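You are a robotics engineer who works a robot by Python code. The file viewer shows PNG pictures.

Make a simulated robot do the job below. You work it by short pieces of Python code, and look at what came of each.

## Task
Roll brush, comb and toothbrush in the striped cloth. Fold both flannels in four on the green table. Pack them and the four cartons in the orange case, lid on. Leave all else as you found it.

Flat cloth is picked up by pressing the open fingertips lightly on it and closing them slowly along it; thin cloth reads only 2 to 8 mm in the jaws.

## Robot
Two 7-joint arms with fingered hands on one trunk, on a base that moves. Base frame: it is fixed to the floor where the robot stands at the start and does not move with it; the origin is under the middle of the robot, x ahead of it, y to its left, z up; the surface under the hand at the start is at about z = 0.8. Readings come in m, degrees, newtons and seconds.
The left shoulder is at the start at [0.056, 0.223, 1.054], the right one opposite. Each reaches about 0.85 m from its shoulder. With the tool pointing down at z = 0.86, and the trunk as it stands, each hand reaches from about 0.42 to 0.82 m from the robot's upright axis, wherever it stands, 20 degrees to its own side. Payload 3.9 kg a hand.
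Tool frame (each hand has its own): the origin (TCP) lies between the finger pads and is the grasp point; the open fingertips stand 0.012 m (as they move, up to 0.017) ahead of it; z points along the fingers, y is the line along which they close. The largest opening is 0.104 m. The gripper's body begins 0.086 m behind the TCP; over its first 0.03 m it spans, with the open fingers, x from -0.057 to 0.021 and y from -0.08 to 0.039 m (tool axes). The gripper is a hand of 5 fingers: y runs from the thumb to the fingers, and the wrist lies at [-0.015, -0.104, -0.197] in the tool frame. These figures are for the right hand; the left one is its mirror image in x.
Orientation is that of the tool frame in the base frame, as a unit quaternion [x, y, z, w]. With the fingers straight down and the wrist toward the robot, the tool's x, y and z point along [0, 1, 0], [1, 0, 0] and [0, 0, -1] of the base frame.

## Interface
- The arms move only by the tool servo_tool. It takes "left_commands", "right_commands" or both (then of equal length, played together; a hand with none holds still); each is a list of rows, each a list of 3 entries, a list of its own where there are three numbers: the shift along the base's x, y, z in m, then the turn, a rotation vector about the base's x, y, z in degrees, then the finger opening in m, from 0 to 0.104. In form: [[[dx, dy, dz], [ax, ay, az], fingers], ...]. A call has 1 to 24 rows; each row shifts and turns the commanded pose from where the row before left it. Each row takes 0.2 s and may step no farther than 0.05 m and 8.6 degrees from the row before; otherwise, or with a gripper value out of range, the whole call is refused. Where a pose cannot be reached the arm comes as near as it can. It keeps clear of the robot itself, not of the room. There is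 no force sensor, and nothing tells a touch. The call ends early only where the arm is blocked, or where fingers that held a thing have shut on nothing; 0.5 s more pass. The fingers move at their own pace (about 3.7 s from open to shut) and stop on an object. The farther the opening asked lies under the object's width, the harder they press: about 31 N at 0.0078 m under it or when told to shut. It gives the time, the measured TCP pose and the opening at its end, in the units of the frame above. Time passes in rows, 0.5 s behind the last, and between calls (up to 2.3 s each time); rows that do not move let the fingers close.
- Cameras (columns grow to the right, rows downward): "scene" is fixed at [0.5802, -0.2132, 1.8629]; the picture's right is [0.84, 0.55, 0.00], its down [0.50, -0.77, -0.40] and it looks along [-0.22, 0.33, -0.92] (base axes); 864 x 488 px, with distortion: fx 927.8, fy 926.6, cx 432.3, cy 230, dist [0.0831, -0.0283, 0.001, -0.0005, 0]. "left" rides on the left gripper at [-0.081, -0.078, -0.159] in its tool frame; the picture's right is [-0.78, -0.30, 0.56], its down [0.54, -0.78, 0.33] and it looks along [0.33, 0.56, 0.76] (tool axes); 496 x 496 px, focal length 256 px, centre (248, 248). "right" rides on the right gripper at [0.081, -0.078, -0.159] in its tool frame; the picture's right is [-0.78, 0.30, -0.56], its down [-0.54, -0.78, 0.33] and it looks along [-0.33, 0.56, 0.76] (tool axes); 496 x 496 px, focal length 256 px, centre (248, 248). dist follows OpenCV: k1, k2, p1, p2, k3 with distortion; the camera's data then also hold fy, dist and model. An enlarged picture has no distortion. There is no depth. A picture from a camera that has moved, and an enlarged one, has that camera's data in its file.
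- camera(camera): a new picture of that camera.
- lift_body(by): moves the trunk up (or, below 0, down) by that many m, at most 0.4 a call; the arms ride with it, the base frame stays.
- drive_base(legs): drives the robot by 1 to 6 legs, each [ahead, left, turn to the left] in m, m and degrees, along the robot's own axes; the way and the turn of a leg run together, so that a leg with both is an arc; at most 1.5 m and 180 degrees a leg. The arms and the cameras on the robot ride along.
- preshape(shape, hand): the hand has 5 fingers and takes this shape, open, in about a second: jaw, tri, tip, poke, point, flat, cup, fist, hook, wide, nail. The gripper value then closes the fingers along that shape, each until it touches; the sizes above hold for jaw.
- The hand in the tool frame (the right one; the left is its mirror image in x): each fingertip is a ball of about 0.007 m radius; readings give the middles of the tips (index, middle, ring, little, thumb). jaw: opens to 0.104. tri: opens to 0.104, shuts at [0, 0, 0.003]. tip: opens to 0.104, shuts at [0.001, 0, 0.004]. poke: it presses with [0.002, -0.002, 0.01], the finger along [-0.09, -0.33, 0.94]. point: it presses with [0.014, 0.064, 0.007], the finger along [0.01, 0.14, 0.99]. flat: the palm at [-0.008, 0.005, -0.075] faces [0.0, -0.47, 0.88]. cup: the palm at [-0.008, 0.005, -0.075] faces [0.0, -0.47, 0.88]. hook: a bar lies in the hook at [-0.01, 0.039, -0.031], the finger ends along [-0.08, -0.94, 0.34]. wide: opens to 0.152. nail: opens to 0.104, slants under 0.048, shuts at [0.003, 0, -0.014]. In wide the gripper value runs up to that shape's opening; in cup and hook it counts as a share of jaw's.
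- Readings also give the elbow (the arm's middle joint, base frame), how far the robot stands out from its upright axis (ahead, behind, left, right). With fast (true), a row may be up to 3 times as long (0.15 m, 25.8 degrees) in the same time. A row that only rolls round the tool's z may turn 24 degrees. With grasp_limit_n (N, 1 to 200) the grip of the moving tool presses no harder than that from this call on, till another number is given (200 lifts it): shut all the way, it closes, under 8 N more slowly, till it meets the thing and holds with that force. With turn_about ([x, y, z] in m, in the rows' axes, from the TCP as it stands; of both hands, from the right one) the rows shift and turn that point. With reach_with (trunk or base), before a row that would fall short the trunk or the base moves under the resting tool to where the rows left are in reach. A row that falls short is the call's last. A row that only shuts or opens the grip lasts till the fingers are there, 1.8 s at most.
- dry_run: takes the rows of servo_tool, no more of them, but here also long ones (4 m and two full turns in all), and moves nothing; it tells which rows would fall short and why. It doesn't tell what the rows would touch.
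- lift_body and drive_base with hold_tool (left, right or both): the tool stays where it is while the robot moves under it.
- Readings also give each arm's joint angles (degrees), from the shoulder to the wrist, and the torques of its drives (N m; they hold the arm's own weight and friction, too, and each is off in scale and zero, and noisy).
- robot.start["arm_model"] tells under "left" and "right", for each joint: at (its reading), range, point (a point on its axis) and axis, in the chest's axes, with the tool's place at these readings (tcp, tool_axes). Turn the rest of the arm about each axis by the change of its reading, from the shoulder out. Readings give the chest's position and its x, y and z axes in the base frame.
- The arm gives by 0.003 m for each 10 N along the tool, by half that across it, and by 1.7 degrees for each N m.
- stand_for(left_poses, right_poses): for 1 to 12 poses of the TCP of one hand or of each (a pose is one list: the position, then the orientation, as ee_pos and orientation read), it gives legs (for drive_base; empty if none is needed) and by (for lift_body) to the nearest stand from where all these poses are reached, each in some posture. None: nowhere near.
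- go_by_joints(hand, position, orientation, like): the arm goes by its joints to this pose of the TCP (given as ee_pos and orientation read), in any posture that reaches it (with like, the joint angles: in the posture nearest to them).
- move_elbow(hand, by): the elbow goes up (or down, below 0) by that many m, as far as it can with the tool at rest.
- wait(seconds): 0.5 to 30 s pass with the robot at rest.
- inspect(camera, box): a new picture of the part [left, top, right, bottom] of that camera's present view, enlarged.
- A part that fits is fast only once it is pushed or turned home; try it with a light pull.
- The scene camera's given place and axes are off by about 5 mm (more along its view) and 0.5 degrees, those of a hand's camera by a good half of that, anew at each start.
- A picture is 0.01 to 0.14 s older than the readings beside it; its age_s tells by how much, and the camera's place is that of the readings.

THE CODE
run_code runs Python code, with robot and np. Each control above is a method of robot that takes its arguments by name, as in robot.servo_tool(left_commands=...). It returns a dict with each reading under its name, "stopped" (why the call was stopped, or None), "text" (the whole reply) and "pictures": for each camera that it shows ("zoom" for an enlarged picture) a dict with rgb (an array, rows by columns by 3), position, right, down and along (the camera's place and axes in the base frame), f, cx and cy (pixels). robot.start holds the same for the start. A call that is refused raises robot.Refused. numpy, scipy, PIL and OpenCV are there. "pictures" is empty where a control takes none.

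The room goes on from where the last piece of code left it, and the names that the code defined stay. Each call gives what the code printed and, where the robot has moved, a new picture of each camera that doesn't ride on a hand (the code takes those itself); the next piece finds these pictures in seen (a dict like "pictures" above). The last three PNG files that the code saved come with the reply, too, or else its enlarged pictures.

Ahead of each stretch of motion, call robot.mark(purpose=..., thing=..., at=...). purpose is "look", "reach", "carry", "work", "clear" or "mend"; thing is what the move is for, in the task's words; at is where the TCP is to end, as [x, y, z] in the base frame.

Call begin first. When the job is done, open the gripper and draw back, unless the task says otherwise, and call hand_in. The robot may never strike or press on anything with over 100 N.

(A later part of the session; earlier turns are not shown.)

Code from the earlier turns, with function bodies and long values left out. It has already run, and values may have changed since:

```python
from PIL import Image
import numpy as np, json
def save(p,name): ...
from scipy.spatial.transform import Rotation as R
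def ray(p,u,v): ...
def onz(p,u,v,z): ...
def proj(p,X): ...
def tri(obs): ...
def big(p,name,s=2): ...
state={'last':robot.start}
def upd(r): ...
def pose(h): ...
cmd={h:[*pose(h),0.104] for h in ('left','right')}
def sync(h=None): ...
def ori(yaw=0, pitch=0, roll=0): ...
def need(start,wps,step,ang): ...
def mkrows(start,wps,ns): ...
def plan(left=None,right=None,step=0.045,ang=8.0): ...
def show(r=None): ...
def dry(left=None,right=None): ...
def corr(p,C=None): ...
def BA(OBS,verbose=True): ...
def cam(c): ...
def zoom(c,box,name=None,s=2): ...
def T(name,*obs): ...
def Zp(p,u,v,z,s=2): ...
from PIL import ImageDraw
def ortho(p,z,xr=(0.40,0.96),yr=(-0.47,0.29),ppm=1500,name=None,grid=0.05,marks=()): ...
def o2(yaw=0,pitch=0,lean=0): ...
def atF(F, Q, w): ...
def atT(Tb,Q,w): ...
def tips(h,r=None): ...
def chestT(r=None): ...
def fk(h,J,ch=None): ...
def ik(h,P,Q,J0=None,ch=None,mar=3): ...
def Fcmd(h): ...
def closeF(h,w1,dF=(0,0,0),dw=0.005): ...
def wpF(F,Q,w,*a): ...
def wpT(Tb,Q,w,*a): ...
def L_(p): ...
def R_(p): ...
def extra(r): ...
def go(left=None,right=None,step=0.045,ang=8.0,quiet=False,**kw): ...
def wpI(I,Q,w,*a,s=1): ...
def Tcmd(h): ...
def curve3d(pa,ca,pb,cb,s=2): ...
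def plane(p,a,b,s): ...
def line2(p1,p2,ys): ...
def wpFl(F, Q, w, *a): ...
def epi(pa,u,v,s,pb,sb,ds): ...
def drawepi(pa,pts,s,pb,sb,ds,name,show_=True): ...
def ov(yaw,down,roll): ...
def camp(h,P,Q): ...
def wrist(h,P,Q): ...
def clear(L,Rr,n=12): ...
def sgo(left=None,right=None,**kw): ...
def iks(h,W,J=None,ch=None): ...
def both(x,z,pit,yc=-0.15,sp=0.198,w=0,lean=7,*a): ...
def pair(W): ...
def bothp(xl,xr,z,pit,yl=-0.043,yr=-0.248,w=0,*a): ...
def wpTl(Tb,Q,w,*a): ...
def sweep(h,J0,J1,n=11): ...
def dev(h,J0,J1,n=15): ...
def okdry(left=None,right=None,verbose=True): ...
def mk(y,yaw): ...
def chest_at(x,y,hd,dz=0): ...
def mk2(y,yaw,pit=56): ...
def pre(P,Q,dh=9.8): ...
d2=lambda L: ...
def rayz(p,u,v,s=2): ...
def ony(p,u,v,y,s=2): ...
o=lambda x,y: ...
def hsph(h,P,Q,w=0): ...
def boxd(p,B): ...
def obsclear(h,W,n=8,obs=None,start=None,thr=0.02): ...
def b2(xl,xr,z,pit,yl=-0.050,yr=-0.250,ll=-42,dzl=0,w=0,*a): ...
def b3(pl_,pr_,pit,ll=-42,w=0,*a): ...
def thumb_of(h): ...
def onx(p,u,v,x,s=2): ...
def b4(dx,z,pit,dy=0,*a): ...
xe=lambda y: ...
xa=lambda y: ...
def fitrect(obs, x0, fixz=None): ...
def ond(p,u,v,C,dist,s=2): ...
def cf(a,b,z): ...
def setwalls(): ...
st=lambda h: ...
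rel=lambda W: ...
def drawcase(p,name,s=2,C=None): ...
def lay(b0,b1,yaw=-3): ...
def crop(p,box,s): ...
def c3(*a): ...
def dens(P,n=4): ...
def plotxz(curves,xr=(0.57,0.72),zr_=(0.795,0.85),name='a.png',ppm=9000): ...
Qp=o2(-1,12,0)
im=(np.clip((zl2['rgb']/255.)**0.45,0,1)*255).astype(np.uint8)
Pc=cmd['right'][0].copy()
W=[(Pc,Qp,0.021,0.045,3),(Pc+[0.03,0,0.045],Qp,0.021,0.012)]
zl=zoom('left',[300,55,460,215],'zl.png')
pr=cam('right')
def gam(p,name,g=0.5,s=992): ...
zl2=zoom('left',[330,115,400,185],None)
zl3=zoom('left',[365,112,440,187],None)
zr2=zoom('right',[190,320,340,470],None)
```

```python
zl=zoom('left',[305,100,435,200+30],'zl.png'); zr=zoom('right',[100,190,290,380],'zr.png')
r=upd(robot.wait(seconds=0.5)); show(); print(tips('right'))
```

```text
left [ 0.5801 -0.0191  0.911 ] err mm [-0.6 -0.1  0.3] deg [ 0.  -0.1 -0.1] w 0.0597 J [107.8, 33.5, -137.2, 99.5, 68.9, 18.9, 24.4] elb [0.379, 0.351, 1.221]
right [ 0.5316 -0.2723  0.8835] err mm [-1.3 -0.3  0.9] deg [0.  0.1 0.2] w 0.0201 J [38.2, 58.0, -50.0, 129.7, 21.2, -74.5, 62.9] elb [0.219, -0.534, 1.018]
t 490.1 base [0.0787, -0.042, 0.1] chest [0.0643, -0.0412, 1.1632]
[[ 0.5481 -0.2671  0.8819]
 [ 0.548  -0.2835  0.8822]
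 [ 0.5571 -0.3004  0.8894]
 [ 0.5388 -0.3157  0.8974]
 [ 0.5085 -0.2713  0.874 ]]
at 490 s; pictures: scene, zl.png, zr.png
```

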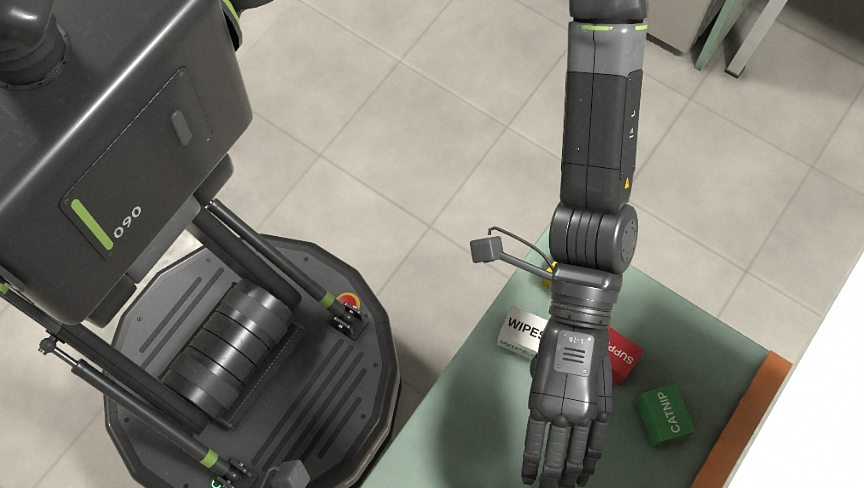

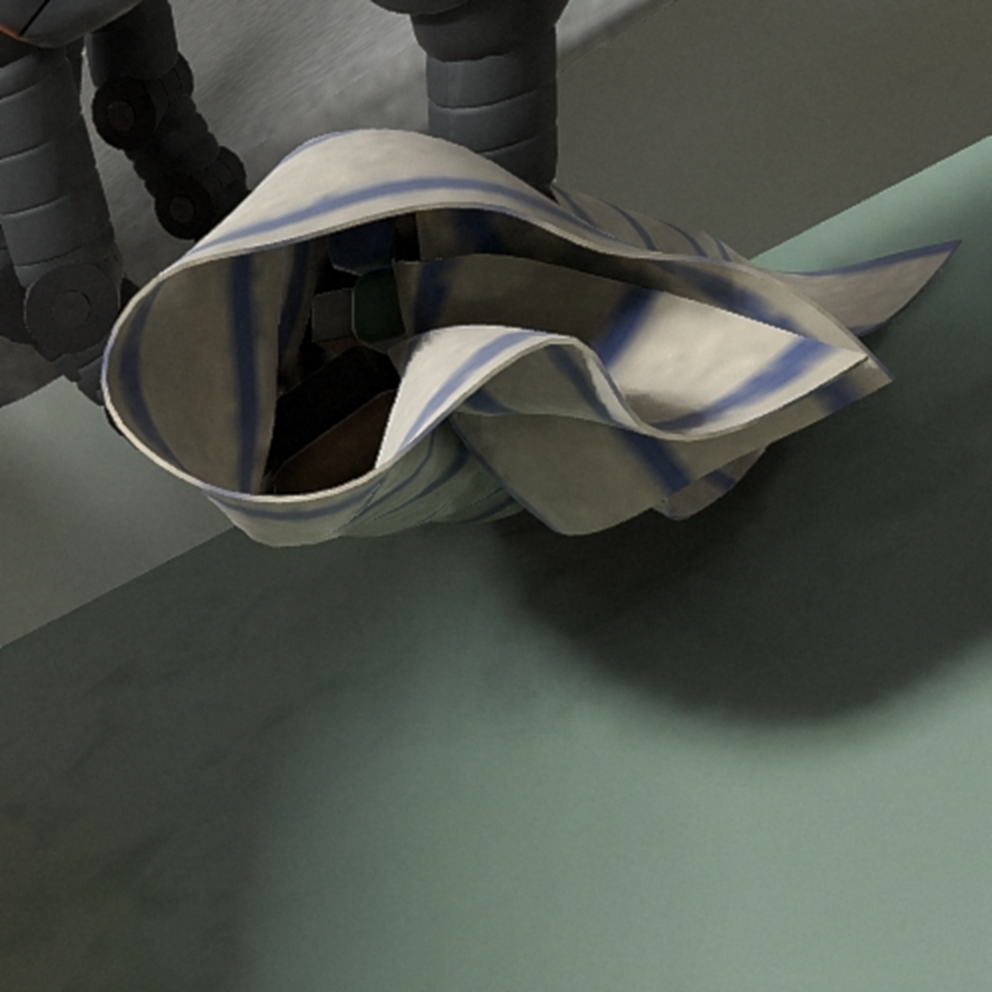

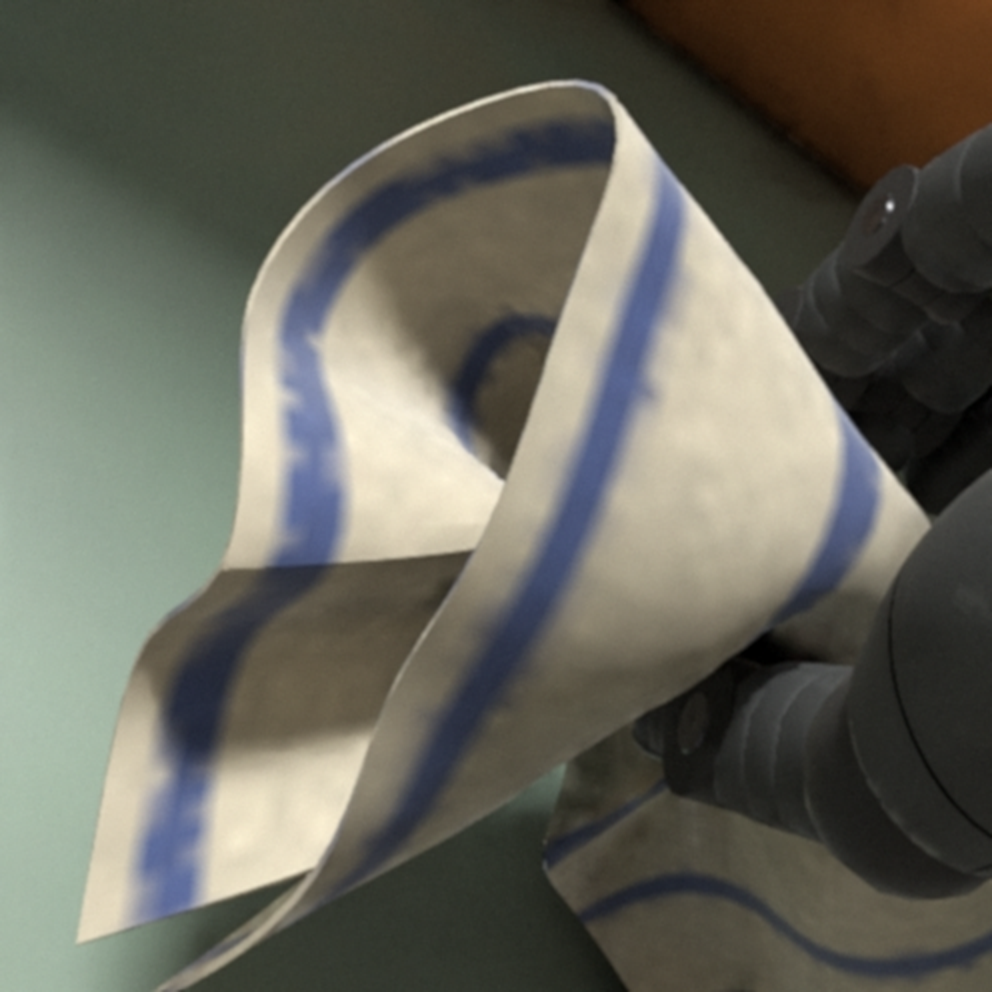

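```python
I=Image.fromarray((np.clip((zl['rgb']/255.)**0.55,0,1)*255).astype(np.uint8)).resize((992,992),Image.LANCZOS); d=ImageDraw.Draw(I)
tp=tips('right'); uv=proj(corr(zl),tp)*2; q=corr(zl)
for (u,v),X in zip(uv,tp):
    rr=0.008*q['f']*2/((X-q['position'])@q['along']); d.ellipse([u-rr,v-rr,u+rr,v+rr],outline='red',width=2)
I.save('a.png')
inL=[(868,355),(820,385),(760,417),(700,437),(660,437),(625,410),(595,360),(560,338),(520,347),(470,385),(430,425),(380,470),(320,493),(250,497),(190,478),(135,440),(108,395),(115,335),(160,277),(240,250),(330,228),(420,210),(500,212),(570,237),(640,257),(720,260),(790,290),(850,335),(890,380)]
inR=[(78,941),(95,830),(120,710),(145,640),(185,605),(222,570),(238,520),(243,420),(245,320),(275,245),(330,185),(400,135),(490,98),(570,81),(605,92),(615,135),(595,230),(560,330),(520,440),(475,555),(430,625),(385,705),(355,790),(320,870),(270,930),(160,992)]
# match in three stretches so that the two layers are not mixed up
A=c3(zl,inL[:11],zr,inR[:9]); B=c3(zl,inL[11:19],zr,inR[6:17]); C=c3(zl,inL[19:],zr,inR[15:])
E=np.concatenate([A,B,C]); print(np.round(E,3))
plotxz({'edge':E},xr=(0.44,0.59),zr_=(0.85,0.95),ppm=7000,name='b.png')
```

```text
[[ 0.459 -0.215  0.871]
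 [ 0.465 -0.213  0.871]
 [ 0.473 -0.211  0.872]
 [ 0.48  -0.208  0.874]
 [ 0.484 -0.207  0.878]
 [ 0.486 -0.208  0.883]
 [ 0.486 -0.208  0.892]
 [ 0.489 -0.207  0.897]
 [ 0.493 -0.205  0.9  ]
 [ 0.5   -0.202  0.9  ]
 [ 0.506 -0.2    0.898]
 [ 0.514 -0.197  0.897]
 [ 0.522 -0.196  0.898]
 [ 0.531 -0.198  0.902]
 [ 0.537 -0.201  0.908]
 [ 0.543 -0.207  0.915]
 [ 0.547 -0.219  0.92 ]
 [ 0.54  -0.216  0.928]
 [ 0.531 -0.217  0.932]
 [ 0.521 -0.22   0.928]
 [ 0.509 -0.222  0.923]
 [ 0.499 -0.224  0.918]
 [ 0.491 -0.226  0.911]
 [ 0.485 -0.227  0.902]
 [ 0.479 -0.229  0.894]
 [ 0.471 -0.231  0.887]
 [ 0.465 -0.231  0.878]
 [ 0.461 -0.229  0.869]
 [ 0.459 -0.227  0.861]]
at 490 s; pictures: a.png, b.png
```

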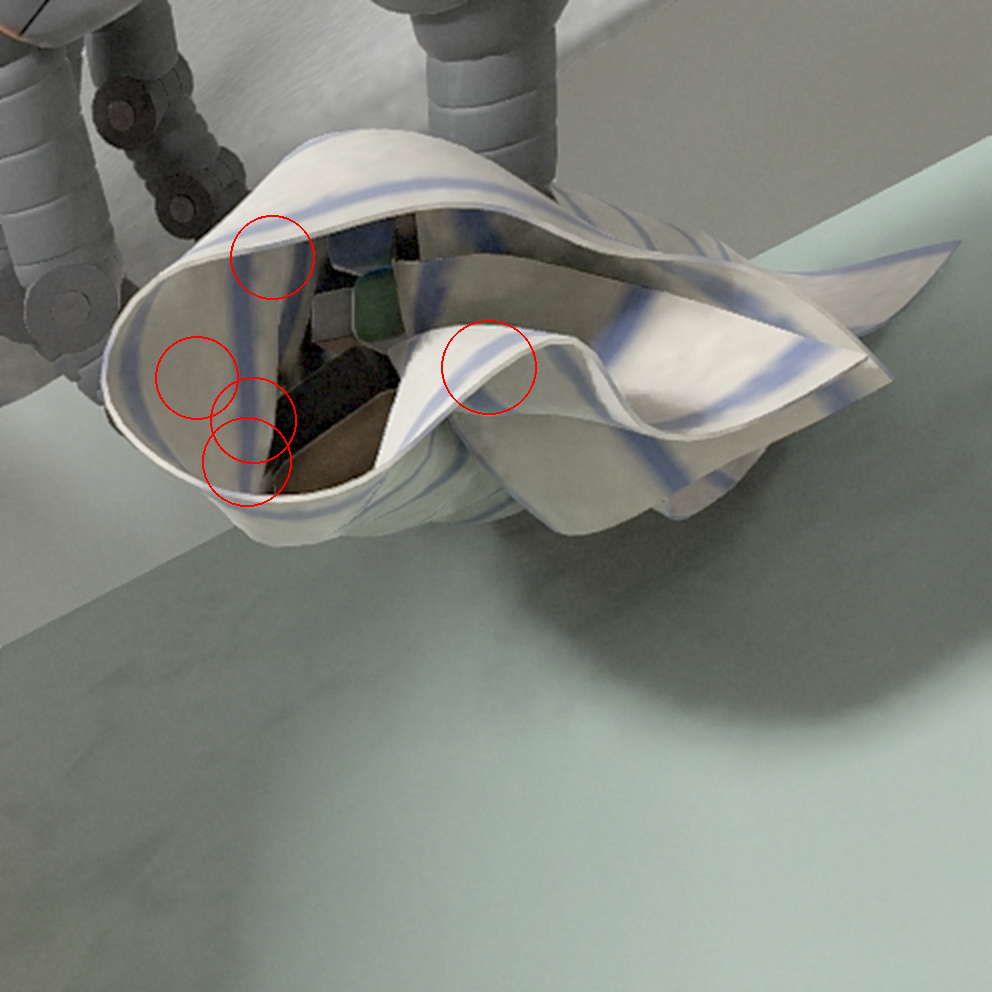

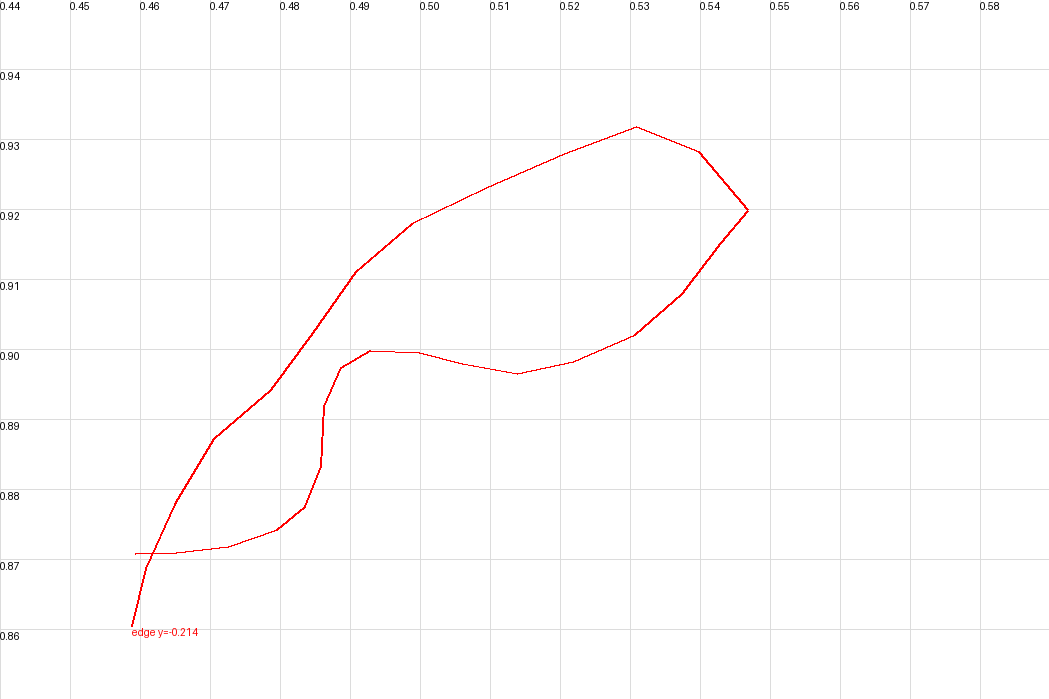

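```python
c0=T('corner',(zl,868,355,2),(zr,78,941,2))
e1=T('stripe1 end',(zl,812,339,2),(zr,170,912,2))
Eg=c3(zl,[(780,328),(740,315),(700,302)],zr,[(78,941),(170,912),(310,870),(400,845)]); print(Eg)
Lg=np.array([0.480,-0.208,0.874])
a1=(Lg-c0)/np.linalg.norm(Lg-c0); a2=(Eg[1]-c0)/np.linalg.norm(Eg[1]-c0); n=np.cross(a2,a1); n/=np.linalg.norm(n); print(a1,a2,n,np.degrees(np.arccos(a1@a2)))
Ry=lambda a:R.from_euler('y',a,degrees=True)
for yaw,pit in [(-55,65),(-65,55),(-75,50),(-60,45)]:
    Q=o2(yaw,pit,0); print('---',yaw,pit,np.round(Q.apply([0,1,0]),2),np.round(Q.apply([0,0,1]),2))
    Wl=[((0.45,-0.16,0.89),Q,0.04),((0.468,-0.216,0.873),Q,0),((0.468,-0.20,0.838),Ry(30)*Q,0),((0.49,-0.19,0.855),Ry(65)*Q,0),((0.512,-0.187,0.858),Ry(95)*Q,0),((0.532,-0.185,0.85),Ry(120)*Q,0)]
    iks('left',Wl)
print([ (j['range']) for j in robot.start['arm_model']['left']['joints']] if 'joints' in robot.start['arm_model']['left'] else robot.start['arm_model']['left'])
```

```text
corner [ 0.4589 -0.2159  0.8707] [[2.0, -0.5], [1.6, -2.3]]
stripe1 end [ 0.4637 -0.2222  0.8736] [[3.4, -0.8], [2.5, -4.0]]
[[ 0.4677 -0.2288  0.8746]
 [ 0.4715 -0.2343  0.8769]
 [ 0.4755 -0.2402  0.8791]]
[0.9262 0.3473 0.1467] [ 0.5437 -0.7954  0.2679] [-0.2176  0.1747  0.9603] 74.53599463204378
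--- -55 65 [ 0.24 -0.35  0.91] [ 0.52 -0.74 -0.42]
left [ 0.45 -0.16  0.89] [  71.   21. -125.  110.  109.   64.  -49.] 0.0 0.0 elb [0.39 0.28 1.04] wr [0.33 0.03 0.88]
left [ 0.468 -0.216  0.873] [  69.   12. -122.   99.  112.   62.  -47.] 0.0 0.0 elb [0.4  0.23 1.02] wr [ 0.35 -0.02  0.86]
left [ 0.468 -0.2    0.838] [  70.   16. -119.  103.  131.   50.  -35.] 0.0 0.0 elb [0.4  0.25 1.03] wr [ 0.36 -0.01  0.89]
left [ 0.49  -0.19   0.855] [  85.   18. -120.  102.  161.   26.  -19.] 0.0 0.0 elb [0.42 0.26 1.11] wr [0.43 0.   0.95]
left [ 0.512 -0.187  0.858] [  91.   14. -124.   88.  161.   -3.   14.] 0.0 0.0 elb [0.43 0.24 1.14] wr [0.51 0.   0.97]
left [ 0.532 -0.185  0.85 ] [  84.   10. -117.   67.  161.  -33.   29.] 0.0 0.0 elb [0.42 0.22 1.1 ] wr [0.58 0.01 0.96]
--- -65 55 [ 0.24 -0.52  0.82] [ 0.35 -0.74 -0.57]
left [ 0.45 -0.16  0.89] [  85.   20. -132.  112.  114.   54.  -39.] 0.0 0.0 elb [0.41 0.28 1.11] wr [0.37 0.05 0.92]
left [ 0.468 -0.216  0.873] [  82.   11. -129.  101.  117.   52.  -38.] 0.0 0.0 elb [0.42 0.23 1.09] wr [ 0.39 -0.01  0.9 ]
left [ 0.468 -0.2    0.838] [  80.   16. -125.   99.  121.   35.  -14.] 0.0 0.0 elb [0.41 0.25 1.08] wr [0.41 0.01 0.9 ]
left [ 0.49  -0.19   0.855] [  74.   22. -105.   92.  134.   -1.   -2.] 0.0 0.0 elb [0.4  0.28 1.06] wr [0.48 0.02 0.94]
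left [ 0.512 -0.187  0.858] [  72.   18. -100.   76.  148.  -26.    9.] 0.0 0.0 elb [0.4  0.26 1.05] wr [0.55 0.02 0.94]
left [ 0.532 -0.185  0.85 ] [ 69.  10. -99.  55. 158. -48.  20.] 0.0 0.0 elb [0.4  0.22 1.03] wr [0.6  0.02 0.91]
--- -75 50 [ 0.17 -0.62  0.77] [ 0.2  -0.74 -0.64]
left [ 0.45 -0.16  0.89] [  88.   23. -130.  109.  102.   39.  -26.] 0.0 0.0 elb [0.41 0.29 1.13] wr [0.41 0.05 0.94]
left [ 0.468 -0.216  0.873] [  85.   13. -127.   98.  105.   38.  -25.] 0.0 0.0 elb [0.42 0.24 1.11] wr [ 0.43 -0.    0.92]
left [ 0.468 -0.2    0.838] [  86.   12. -132.   91.   94.   34.   18.] 0.0 0.0 elb [0.42 0.23 1.11] wr [0.46 0.01 0.9 ]
left [ 0.49  -0.19   0.855] [  94.    4. -144.   81.   78.   40.   81.] 0.0 0.0 elb [0.43 0.19 1.15] wr [0.51 0.02 0.91]
left [ 0.512 -0.187  0.858] [  89.    2. -144.   65.   57.   48.  130.] 0.0 0.0 elb [0.43 0.18 1.12] wr [0.56 0.03 0.9 ]
left [ 0.532 -0.185  0.85 ] [  80.   -2. -144.   47.   48.   61.  164.] 0.0 0.0 elb [0.42 0.16 1.07] wr [0.59 0.03 0.86]
--- -60 45 [ 0.35 -0.61  0.71] [ 0.35 -0.61 -0.71]
left [ 0.45 -0.16  0.89] [  99.   10. -142.  118.  136.   61.  -40.] 0.0 0.0 elb [0.43 0.22 1.18] wr [0.36 0.03 0.96]
left [ 0.468 -0.216  0.873] [  95.    1. -138.  107.  141.   58.  -40.] 0.0 0.0 elb [0.43 0.17 1.16] wr [ 0.37 -0.02  0.94]
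left [ 0.468 -0.2    0.838] [  91.   10. -132.  102.  140.   32.  -19.] 0.0 0.0 elb [0.43 0.22 1.14] wr [ 0.42 -0.01  0.94]
left [ 0.49  -0.19   0.855] [  85.   16. -116.   87.  154.   -9.  -10.] 0.0 0.0 elb [0.42 0.25 1.11] wr [0.51 0.   0.97]
left [ 0.512 -0.187  0.858] [  79.   11. -109.   64.  161.  -41.    4.] 0.0 0.0 elb [0.42 0.22 1.08] wr [0.59 0.01 0.95]
left [ 0.532 -0.185  0.85 ] [  69.   -2. -101.   30.  161.  -71.   16.] 0.0 0.0 elb [0.4  0.15 1.03] wr [0.64 0.01 0.9 ]
{'at': [50.56, 72.9, -8.38, 134.74, 75.07, -99.19, 45.43], 'range': [[-66.0, 170.0], [-23.0, 147.0], [-147.0, 147.0], [2.0, 144.0], [-164.0, 164.0], [-115.0, 115.0], [-172.0, 172.0]], 'point': [[0.0385, 0.1522, 0.0006], [0.0384, 0.2217, 0.0007], [0.0608, 0.3157, -0.0175], [0.1275, 0.5341, -0.0464], [0.1762, 0.4789, 0.0196], [0.2507, 0.3342, 0.1452], [0.2905, 0.3342, 0.1073]], 'axis': [[0.0002, -1.0, -0.0012], [0.6342, -0.0008, 0.7732], [-0.2271, -0.9561, 0.1852], [0.6387, -0.2898, -0.7128], [-0.3624, 0.7039, -0.6109], [-0.4914, -0.7013, -0.5165], [-0.724, -0.0008, 0.6898]], 'slides': [False, False, False, False, False, False, False], 'tcp': [0.3859, 0.3194, -0.0324], 'tool_axes': [[-0.0001, 1.0, 0.0011], [0.9866, -0.0001, 0.1631], [0.1631, 0.0011, -0.9866]]}
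at 490 s; pictures: none, as the robot has not moved
```

```python
Qa=o2(-50,80,0); za=Qa.apply([0,0,1]); Pa=np.array([0.4724,-0.2143,0.8745])
L=[(np.array([0.47,-0.10,0.925]),o2(-60,52,0),0.03),(Pa-0.05*za+[0,0,0.004],o2(-52,76,0),0.028),(Pa-0.022*za,Qa,0.028)]
Lw=[(Pa,Qa,0.028),((0.462,-0.20,0.85),Ry(20)*o2(-58,64,0),0),((0.475,-0.197,0.85),Ry(45)*o2(-62,58,0),0),((0.495,-0.187,0.857),Ry(70)*o2(-65,55,0),0),((0.515,-0.183,0.857),Ry(90)*o2(-65,55,0),0)]
iks('left',L+Lw); obsclear('left',L+Lw,thr=0.04); clear(L+Lw[:1],None); print(okdry(left=L+Lw))
print(state['last']['stands out'] if 'stands out' in state['last'] else list(state['last'].keys()))
```

```text
left [ 0.47  -0.1    0.925] [  97.   28. -139.  121.  119.   55.  -38.] 0.0 0.0 elb [0.4  0.32 1.17] wr [0.37 0.1  0.96]
left [ 0.441 -0.177  0.887] [  70.   11. -133.  101.  105.   83.  -45.] 0.0 0.0 elb [0.4  0.23 1.02] wr [0.32 0.   0.83]
left [ 0.458 -0.198  0.878] [  66.    6. -131.   92.  104.   85.  -42.] 0.0 0.0 elb [0.39 0.2  1.  ] wr [ 0.33 -0.03  0.81]
left [ 0.472 -0.214  0.874] [  66.    4. -130.   87.  105.   83.  -40.] 0.0 0.0 elb [0.39 0.19 1.  ] wr [ 0.35 -0.04  0.81]
left [ 0.462 -0.2    0.85 ] [  78.   11. -130.  103.  125.   59.  -30.] 0.0 0.0 elb [0.41 0.23 1.07] wr [ 0.36 -0.    0.88]
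left [ 0.475 -0.197  0.85 ] [  84.   16. -125.  101.  132.   31.   -8.] 0.0 0.0 elb [0.42 0.25 1.1 ] wr [0.42 0.01 0.93]
left [ 0.495 -0.187  0.857] [  74.   22. -104.   90.  141.   -5.   -5.] 0.0 0.0 elb [0.4  0.28 1.06] wr [0.49 0.02 0.94]
left [ 0.515 -0.183  0.857] [  73.   19. -102.   77.  151.  -23.    4.] 0.0 0.0 elb [0.4  0.27 1.05] wr [0.54 0.02 0.94]
left {'table': (0.0142, 't_l', np.float64(8.0))}
least gap (np.float64(0.058), 'tip', 'thenar', 4.0) largest TCP distance 0.250
True
[0.56, 0.38, 0.47, 0.57]
at 493 s; pictures: scene
```

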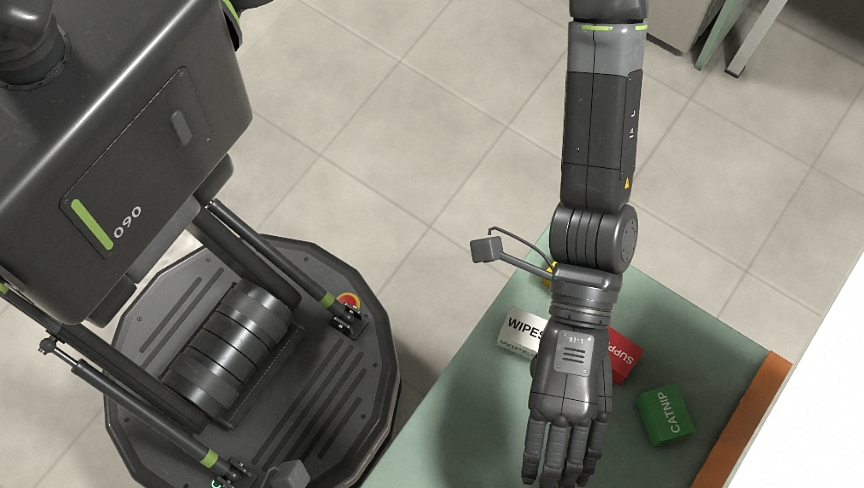

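```python
robot.mark(purpose='mend',thing='striped cloth',at=[float(x) for x in Pa])
go(left=L); print(tips('left')); print(tips('right'))
pl=cam('left'); big(pl,'l.png'); zr=zoom('right',[60,190,290,420],'zr.png')
```

```text
left [ 0.458  -0.1973  0.8781] err mm [-0.5  0.4 -0.2] deg [-0.1 -0.1  0. ] w 0.0285 J [55.4, 13.2, -115.9, 91.7, 91.8, 71.4, -44.6] elb [0.356, 0.238, 0.959]
right [ 0.531  -0.2725  0.8835] err mm [-1.9 -0.5  0.9] deg [0.  0.1 0.2] w 0.0201 J [38.2, 57.9, -50.0, 129.7, 21.1, -74.6, 62.9] elb [0.22, -0.534, 1.017]
t 496.9 base [0.0787, -0.042, 0.1] chest [0.0636, -0.042, 1.1634]
[[ 0.4581 -0.2069  0.8978]
 [ 0.4707 -0.1956  0.8985]
 [ 0.4811 -0.1822  0.8993]
 [ 0.4859 -0.1644  0.9038]
 [ 0.4572 -0.1966  0.8564]]
[[ 0.5475 -0.2673  0.8819]
 [ 0.5474 -0.2837  0.8822]
 [ 0.5565 -0.3006  0.8894]
 [ 0.5382 -0.3159  0.8974]
 [ 0.5079 -0.2715  0.874 ]]
at 498 s; pictures: scene, l.png, zr.png
```

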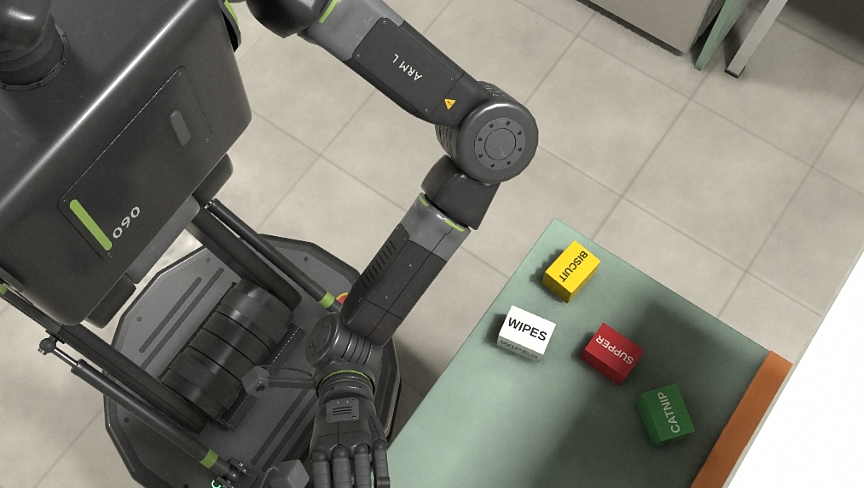

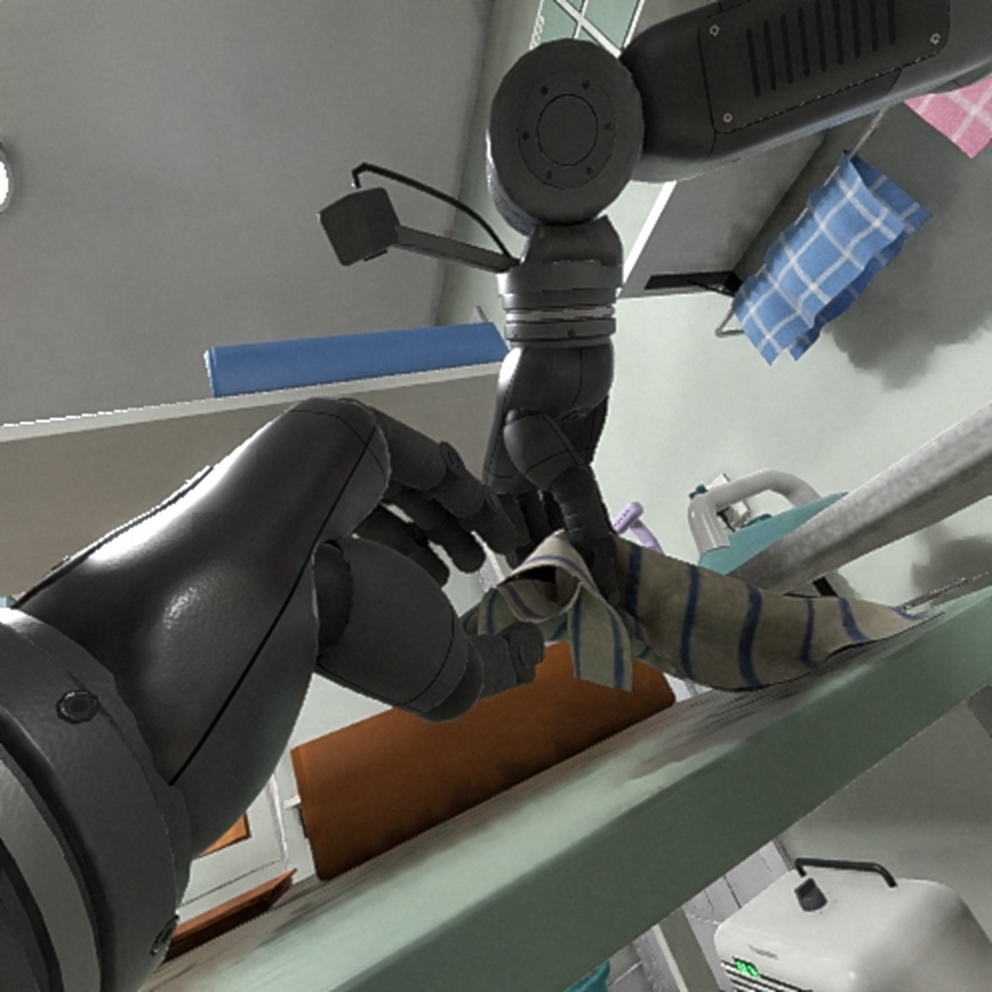

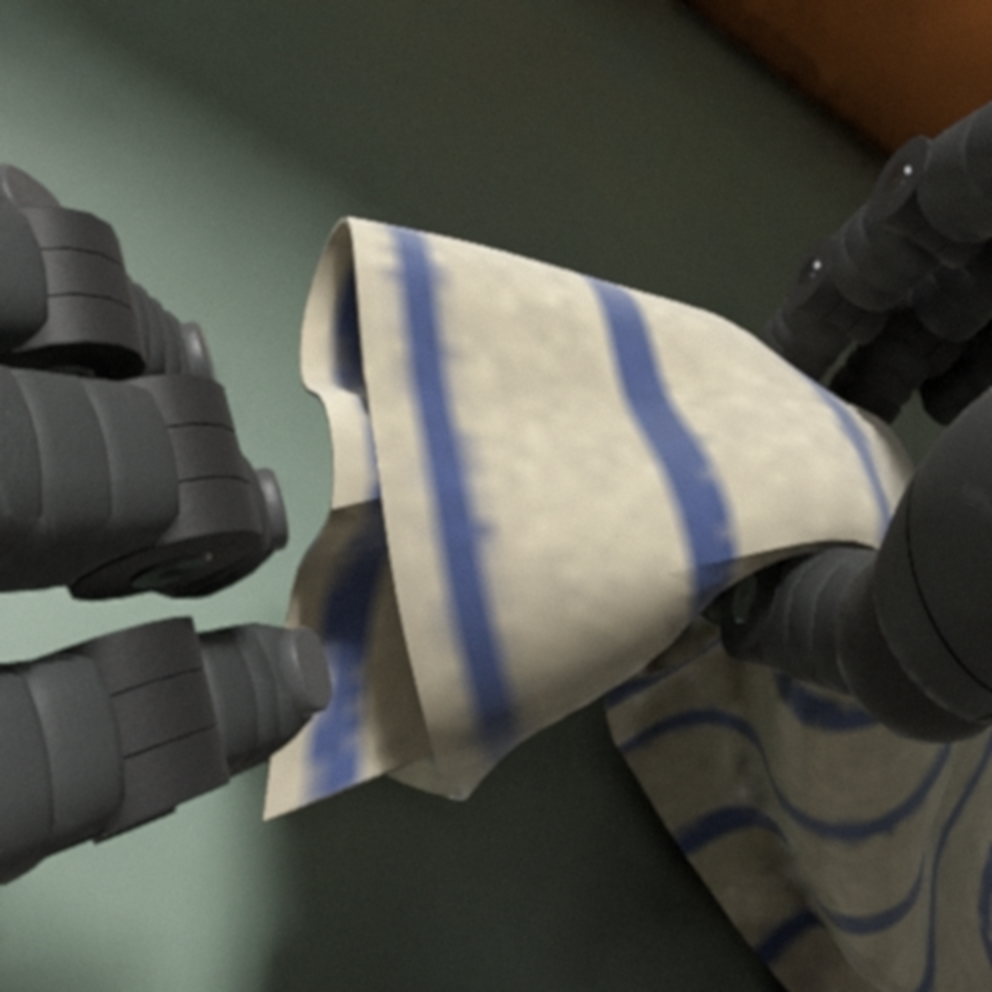

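```python
zl=zoom('left',[225,245,345,365],None); gam(zl,'zl.png',0.7)
zl2=zoom('left',[280,220,480,420],None); gam(zl2,'zl2.png',0.7)
zr=zoom('right',[60,190,290,420],'zr.png')
```

```text
at 500 s; pictures: zl.png, zl2.png, zr.png
```

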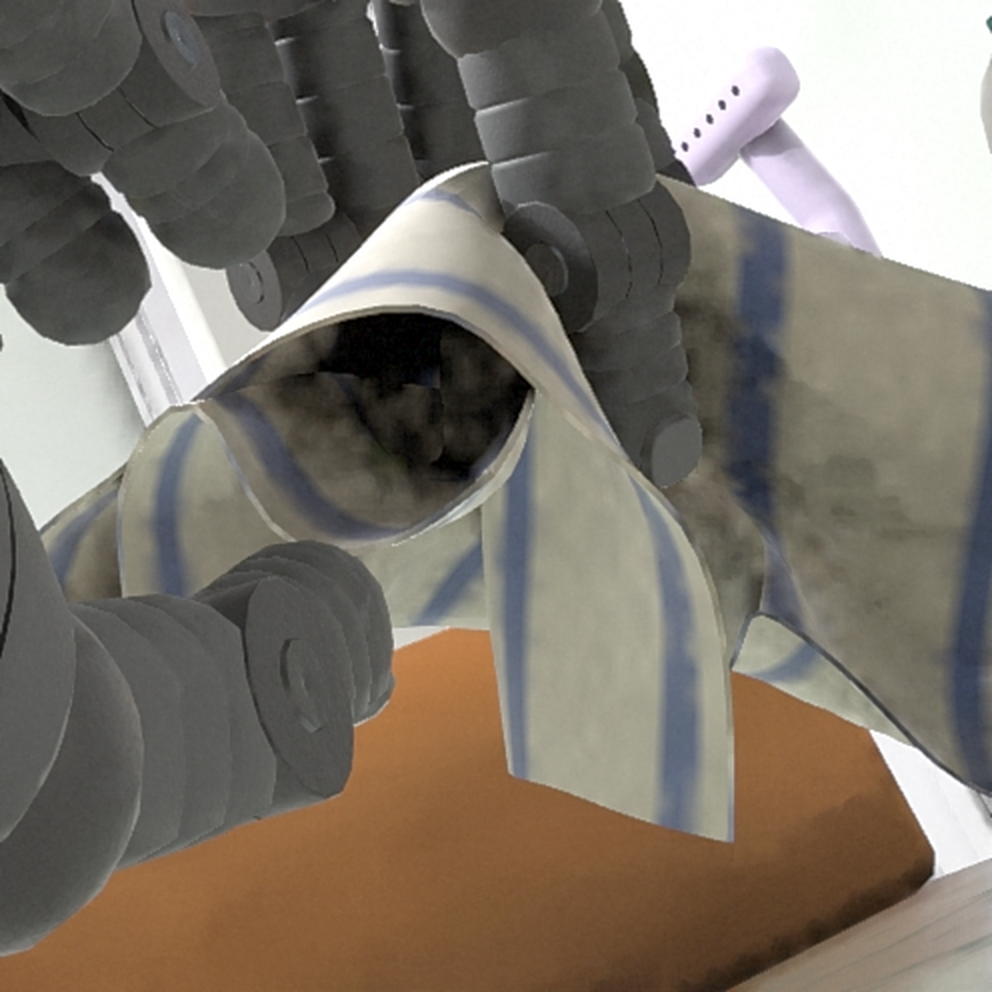

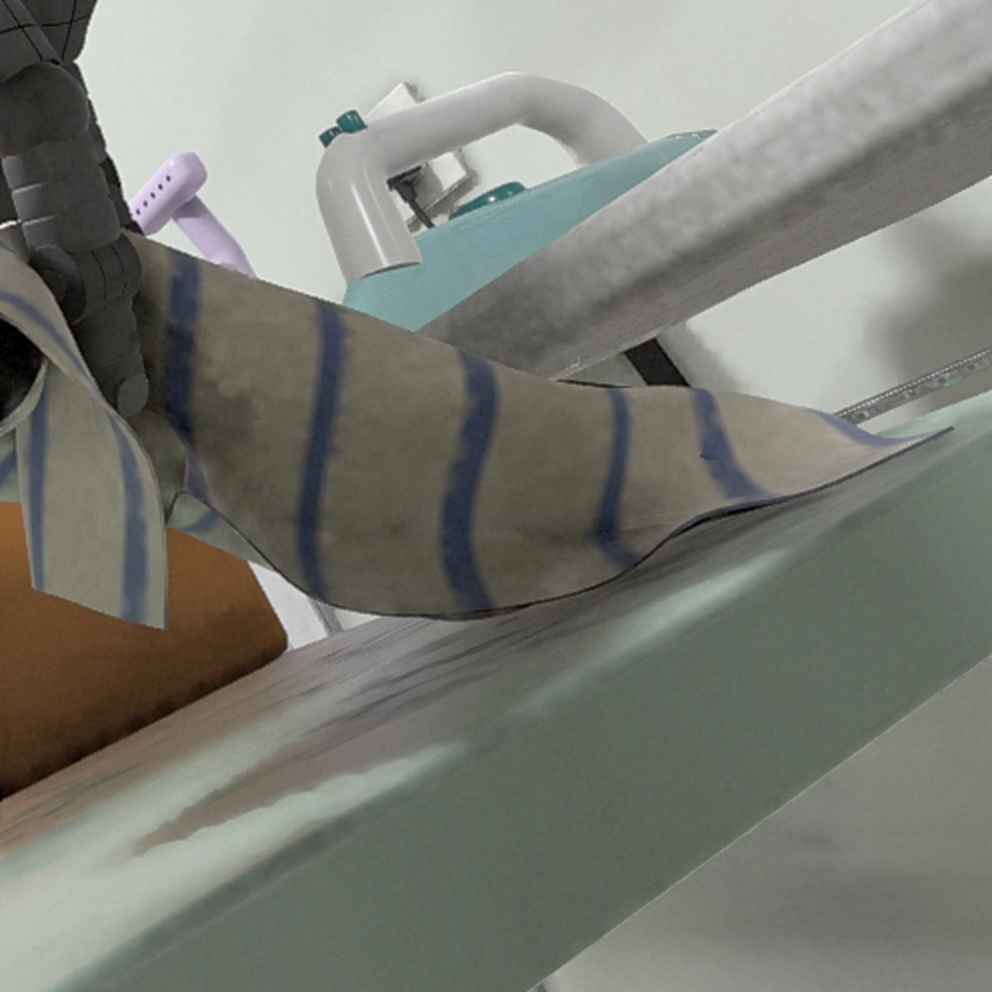

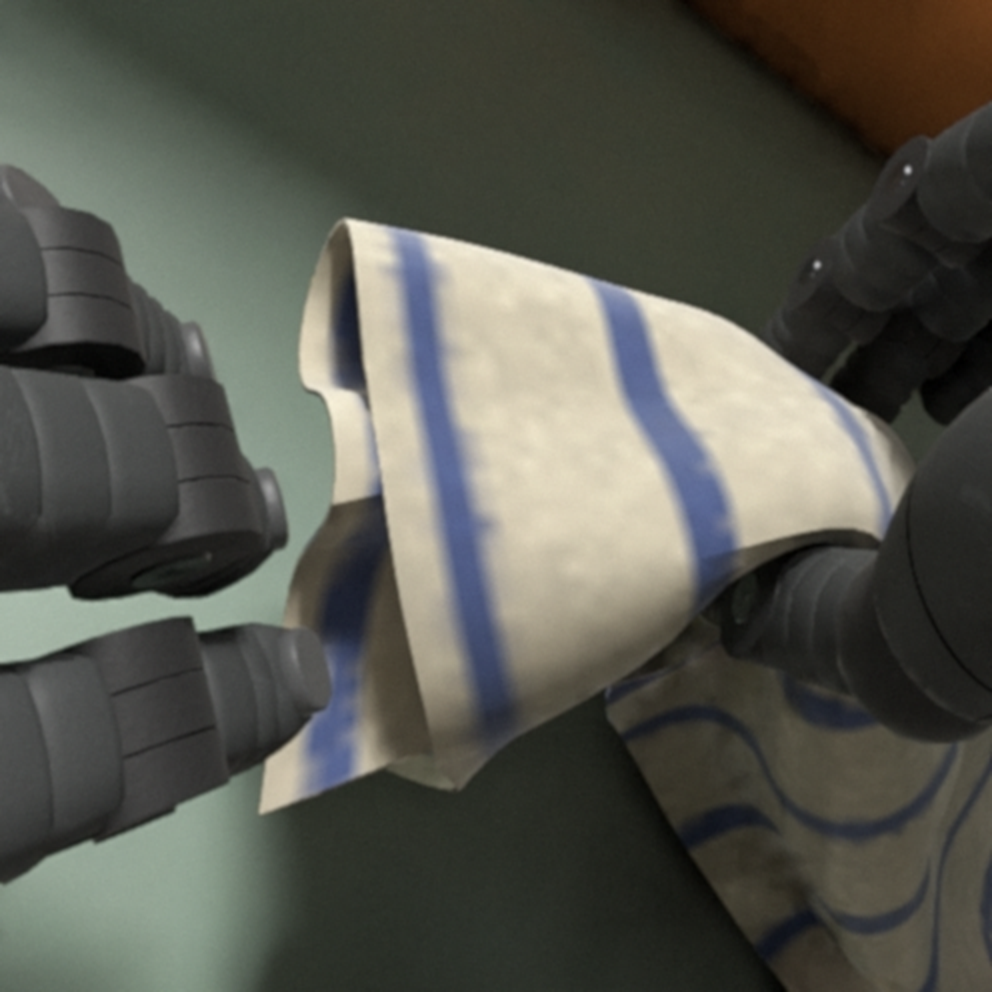

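```python
c0=T('corner',(zl,533,392,2),(zr,260,813,2))
T('outer corner',(zl,732,842,2),(zr,459,791,2))
Eg=c3(zl,[(515,445),(490,480),(450,515),(390,543),(330,543),(280,530),(240,470),(203,403)],zr,[(260,813),(268,750),(285,620),(295,570),(332,507),(335,440),(320,392),(302,380)]); print(np.round(Eg,4))
Eo=c3(zl,[(330,318),(400,308),(470,335),(533,390),(590,425),(640,470),(700,560),(728,660)],zr,[(350,225),(360,350),(375,450),(392,570),(410,670),(432,760),(459,791)]); print(np.round(Eo,4))
print(tips('left'))
```

```text
corner [ 0.454  -0.2229  0.8701] [[-13.2, 7.3], [6.4, 10.3]]
outer corner [ 0.4803 -0.2489  0.8295] [[32.4, -22.0], [-14.4, -19.6]]
[[ 0.4558 -0.2219  0.8667]
 [ 0.4587 -0.2205  0.8652]
 [ 0.4647 -0.2184  0.8646]
 [ 0.4725 -0.2153  0.8656]
 [ 0.4787 -0.2123  0.8688]
 [ 0.4847 -0.2106  0.873 ]
 [ 0.486  -0.2098  0.8806]
 [ 0.4846 -0.2084  0.8883]]
[[ 0.4749 -0.2213  0.89  ]
 [ 0.4698 -0.2264  0.8872]
 [ 0.4677 -0.2312  0.8816]
 [ 0.4678 -0.235   0.8742]
 [ 0.4674 -0.239   0.8688]
 [ 0.4683 -0.2424  0.863 ]
 [ 0.4711 -0.2457  0.8531]
 [ 0.475  -0.2458  0.8436]]
[[ 0.4581 -0.2069  0.8978]
 [ 0.4707 -0.1956  0.8985]
 [ 0.4811 -0.1822  0.8993]
 [ 0.4859 -0.1644  0.9038]
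 [ 0.4572 -0.1966  0.8564]]
at 500 s; pictures: none, as the robot has not moved
```

```python
Pa=np.array([0.4634,-0.2223,0.8675])
L=[(np.array([0.454,-0.204,0.869]),Qa,0.015,0.045,2),(Pa,Qa,0.015,0.008)]
go(left=L,quiet=True)
go(left=[(Pa,Qa,0.0)],grasp_limit_n=15); print(tips('left')); print(tips('right'))
zl=zoom('left',[215,235,355,375],None); gam(zl,'zl.png',0.7)
zr=zoom('right',[60,190,290,420],'zr.png')
```

```text
left [ 0.4632 -0.2219  0.8675] err mm [-0.2  0.4  0. ] deg [-0.  -0.1  0.1] w 0.0 J [54.5, 8.6, -115.7, 85.8, 92.5, 71.3, -43.2] elb [0.355, 0.212, 0.952]
right [ 0.531  -0.2726  0.8835] err mm [-1.9 -0.6  0.9] deg [0.  0.1 0.2] w 0.0201 J [38.3, 57.9, -50.0, 129.8, 21.2, -74.7, 62.9] elb [0.22, -0.534, 1.017]
t 503.2 base [0.0787, -0.042, 0.1] chest [0.0638, -0.0423, 1.1627]
[[ 0.4623 -0.2289  0.8708]
 [ 0.4746 -0.217   0.8663]
 [ 0.4845 -0.2036  0.8682]
 [ 0.4884 -0.1861  0.8717]
 [ 0.4646 -0.2224  0.8644]]
[[ 0.5475 -0.2674  0.8819]
 [ 0.5474 -0.2838  0.8822]
 [ 0.5565 -0.3007  0.8894]
 [ 0.5382 -0.316   0.8974]
 [ 0.5079 -0.2716  0.874 ]]
at 503 s; pictures: scene, zl.png, zr.png
```

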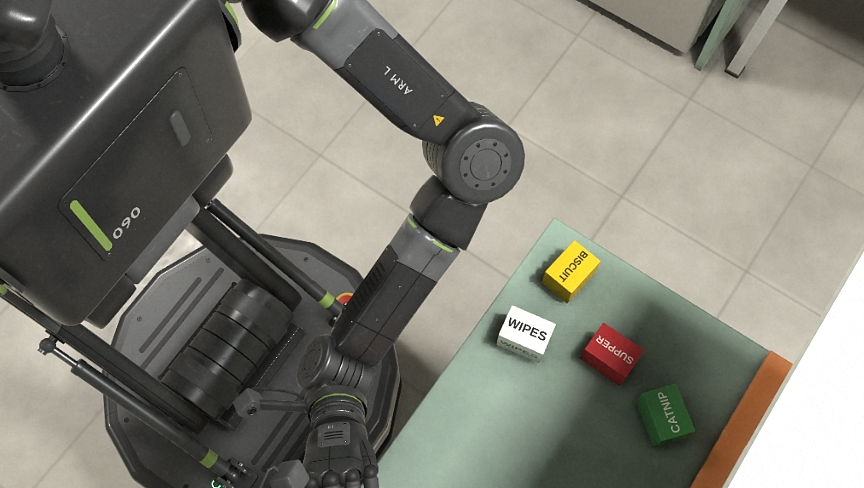

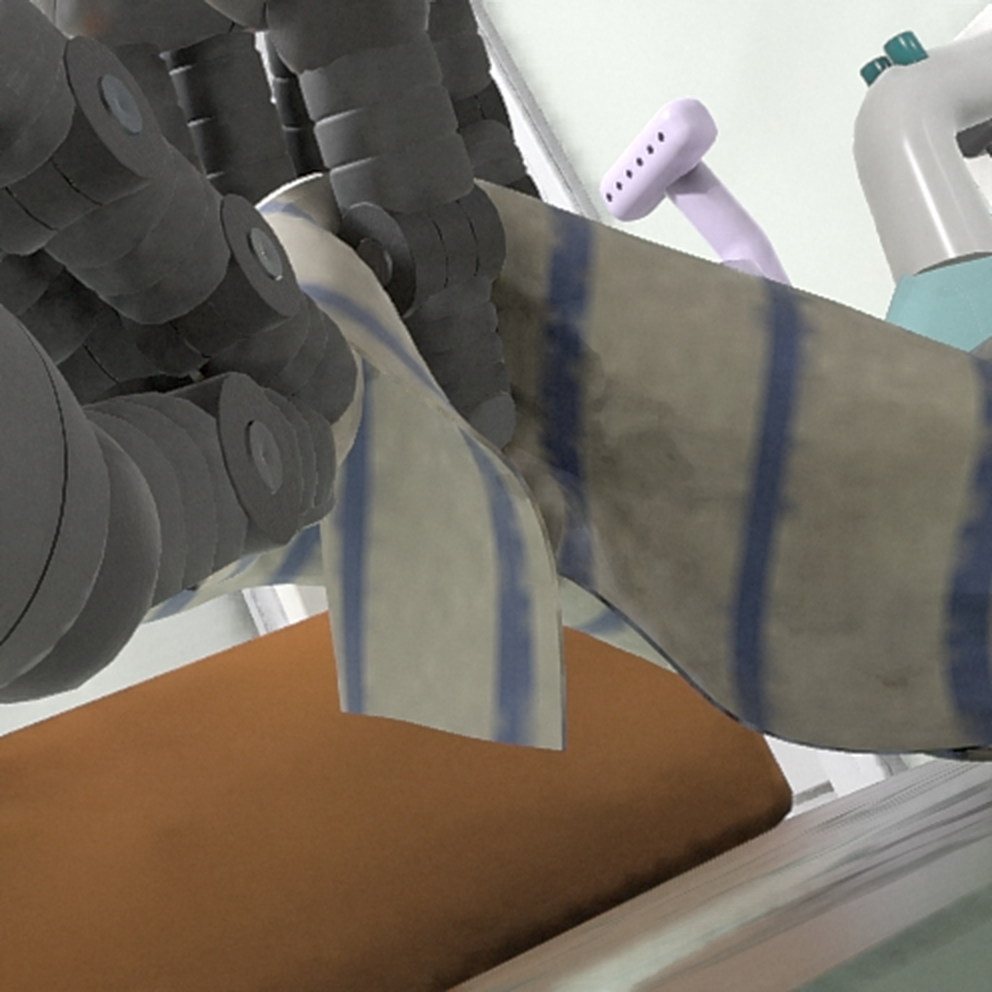

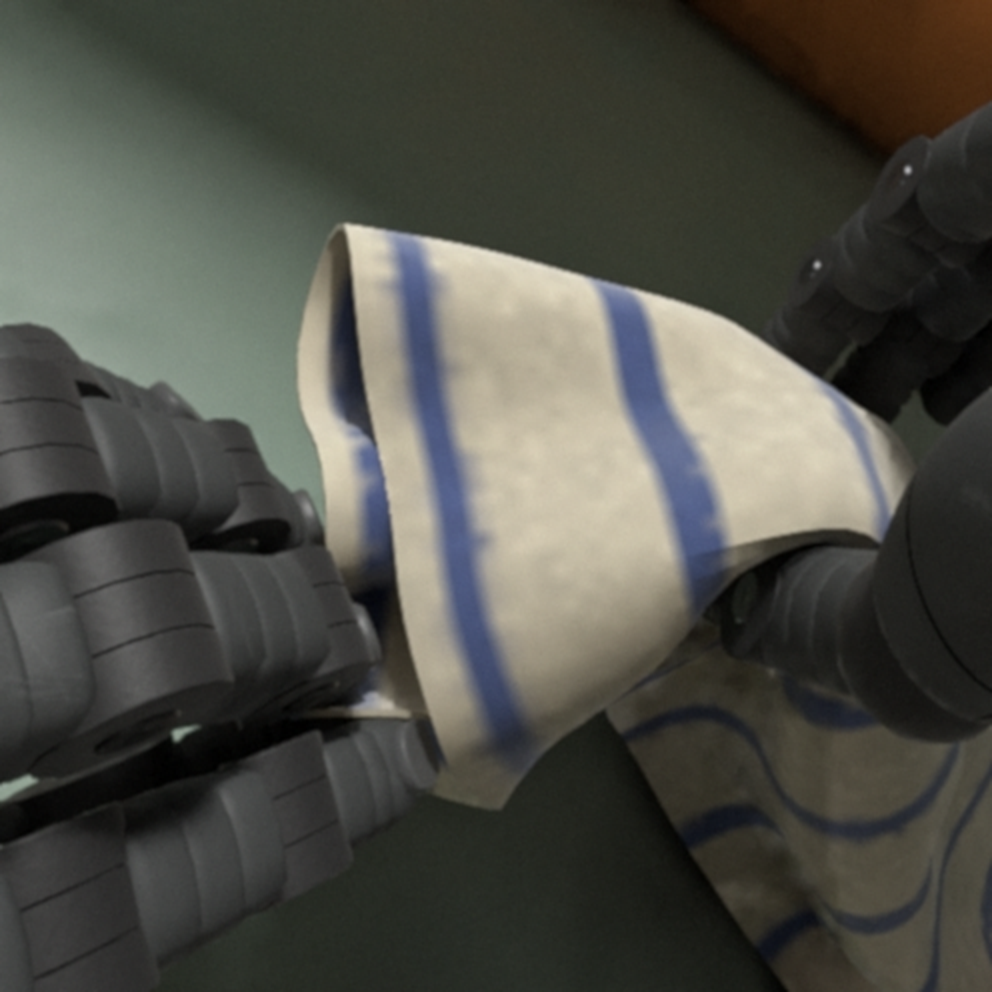

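```python
Rr=[(np.array([0.524,-0.267,0.853]),o2(-1,8,0),0.021,0.011)]
L=[(np.array([0.462,-0.207,0.862]),Ry(8)*o2(-54,72,0),0.0,0.011)]
robot.mark(purpose='mend',thing='striped cloth roll',at=[0.515,-0.262,0.817])
sgo(left=L,right=Rr); print(tips('left')); print(tips('right'))
zl=zoom('left',[215,215,415,415],None); gam(zl,'zl.png',0.7)
zr=zoom('right',[40,160,300,420],'zr.png')
```

```text
left [ 0.4613 -0.2067  0.862 ] err mm [-0.7  0.3  0. ] deg [ 0.1 -0.2  0.1] w 0.0 J [59.6, 15.1, -115.6, 97.6, 104.8, 60.6, -43.9] elb [0.368, 0.249, 0.978]
right [ 0.5224 -0.2675  0.8535] err mm [-1.6 -0.5  0.5] deg [ 0.3 -0.2  0.2] w 0.0188 J [36.5, 56.5, -51.5, 127.6, 21.4, -74.2, 62.8] elb [0.219, -0.529, 1.007]
t 504.3 base [0.0787, -0.042, -0.0] chest [0.0639, -0.042, 1.1625]
[[ 0.4573 -0.2162  0.864 ]
 [ 0.4725 -0.2027  0.8595]
 [ 0.4838 -0.19    0.8597]
 [ 0.4898 -0.1733  0.8639]
 [ 0.4633 -0.2086  0.8601]]
[[ 0.5368 -0.2618  0.8515]
 [ 0.5376 -0.2781  0.8512]
 [ 0.5483 -0.2956  0.8575]
 [ 0.5305 -0.311   0.8666]
 [ 0.5006 -0.2678  0.8472]]
at 505 s; pictures: scene, zl.png, zr.png
```

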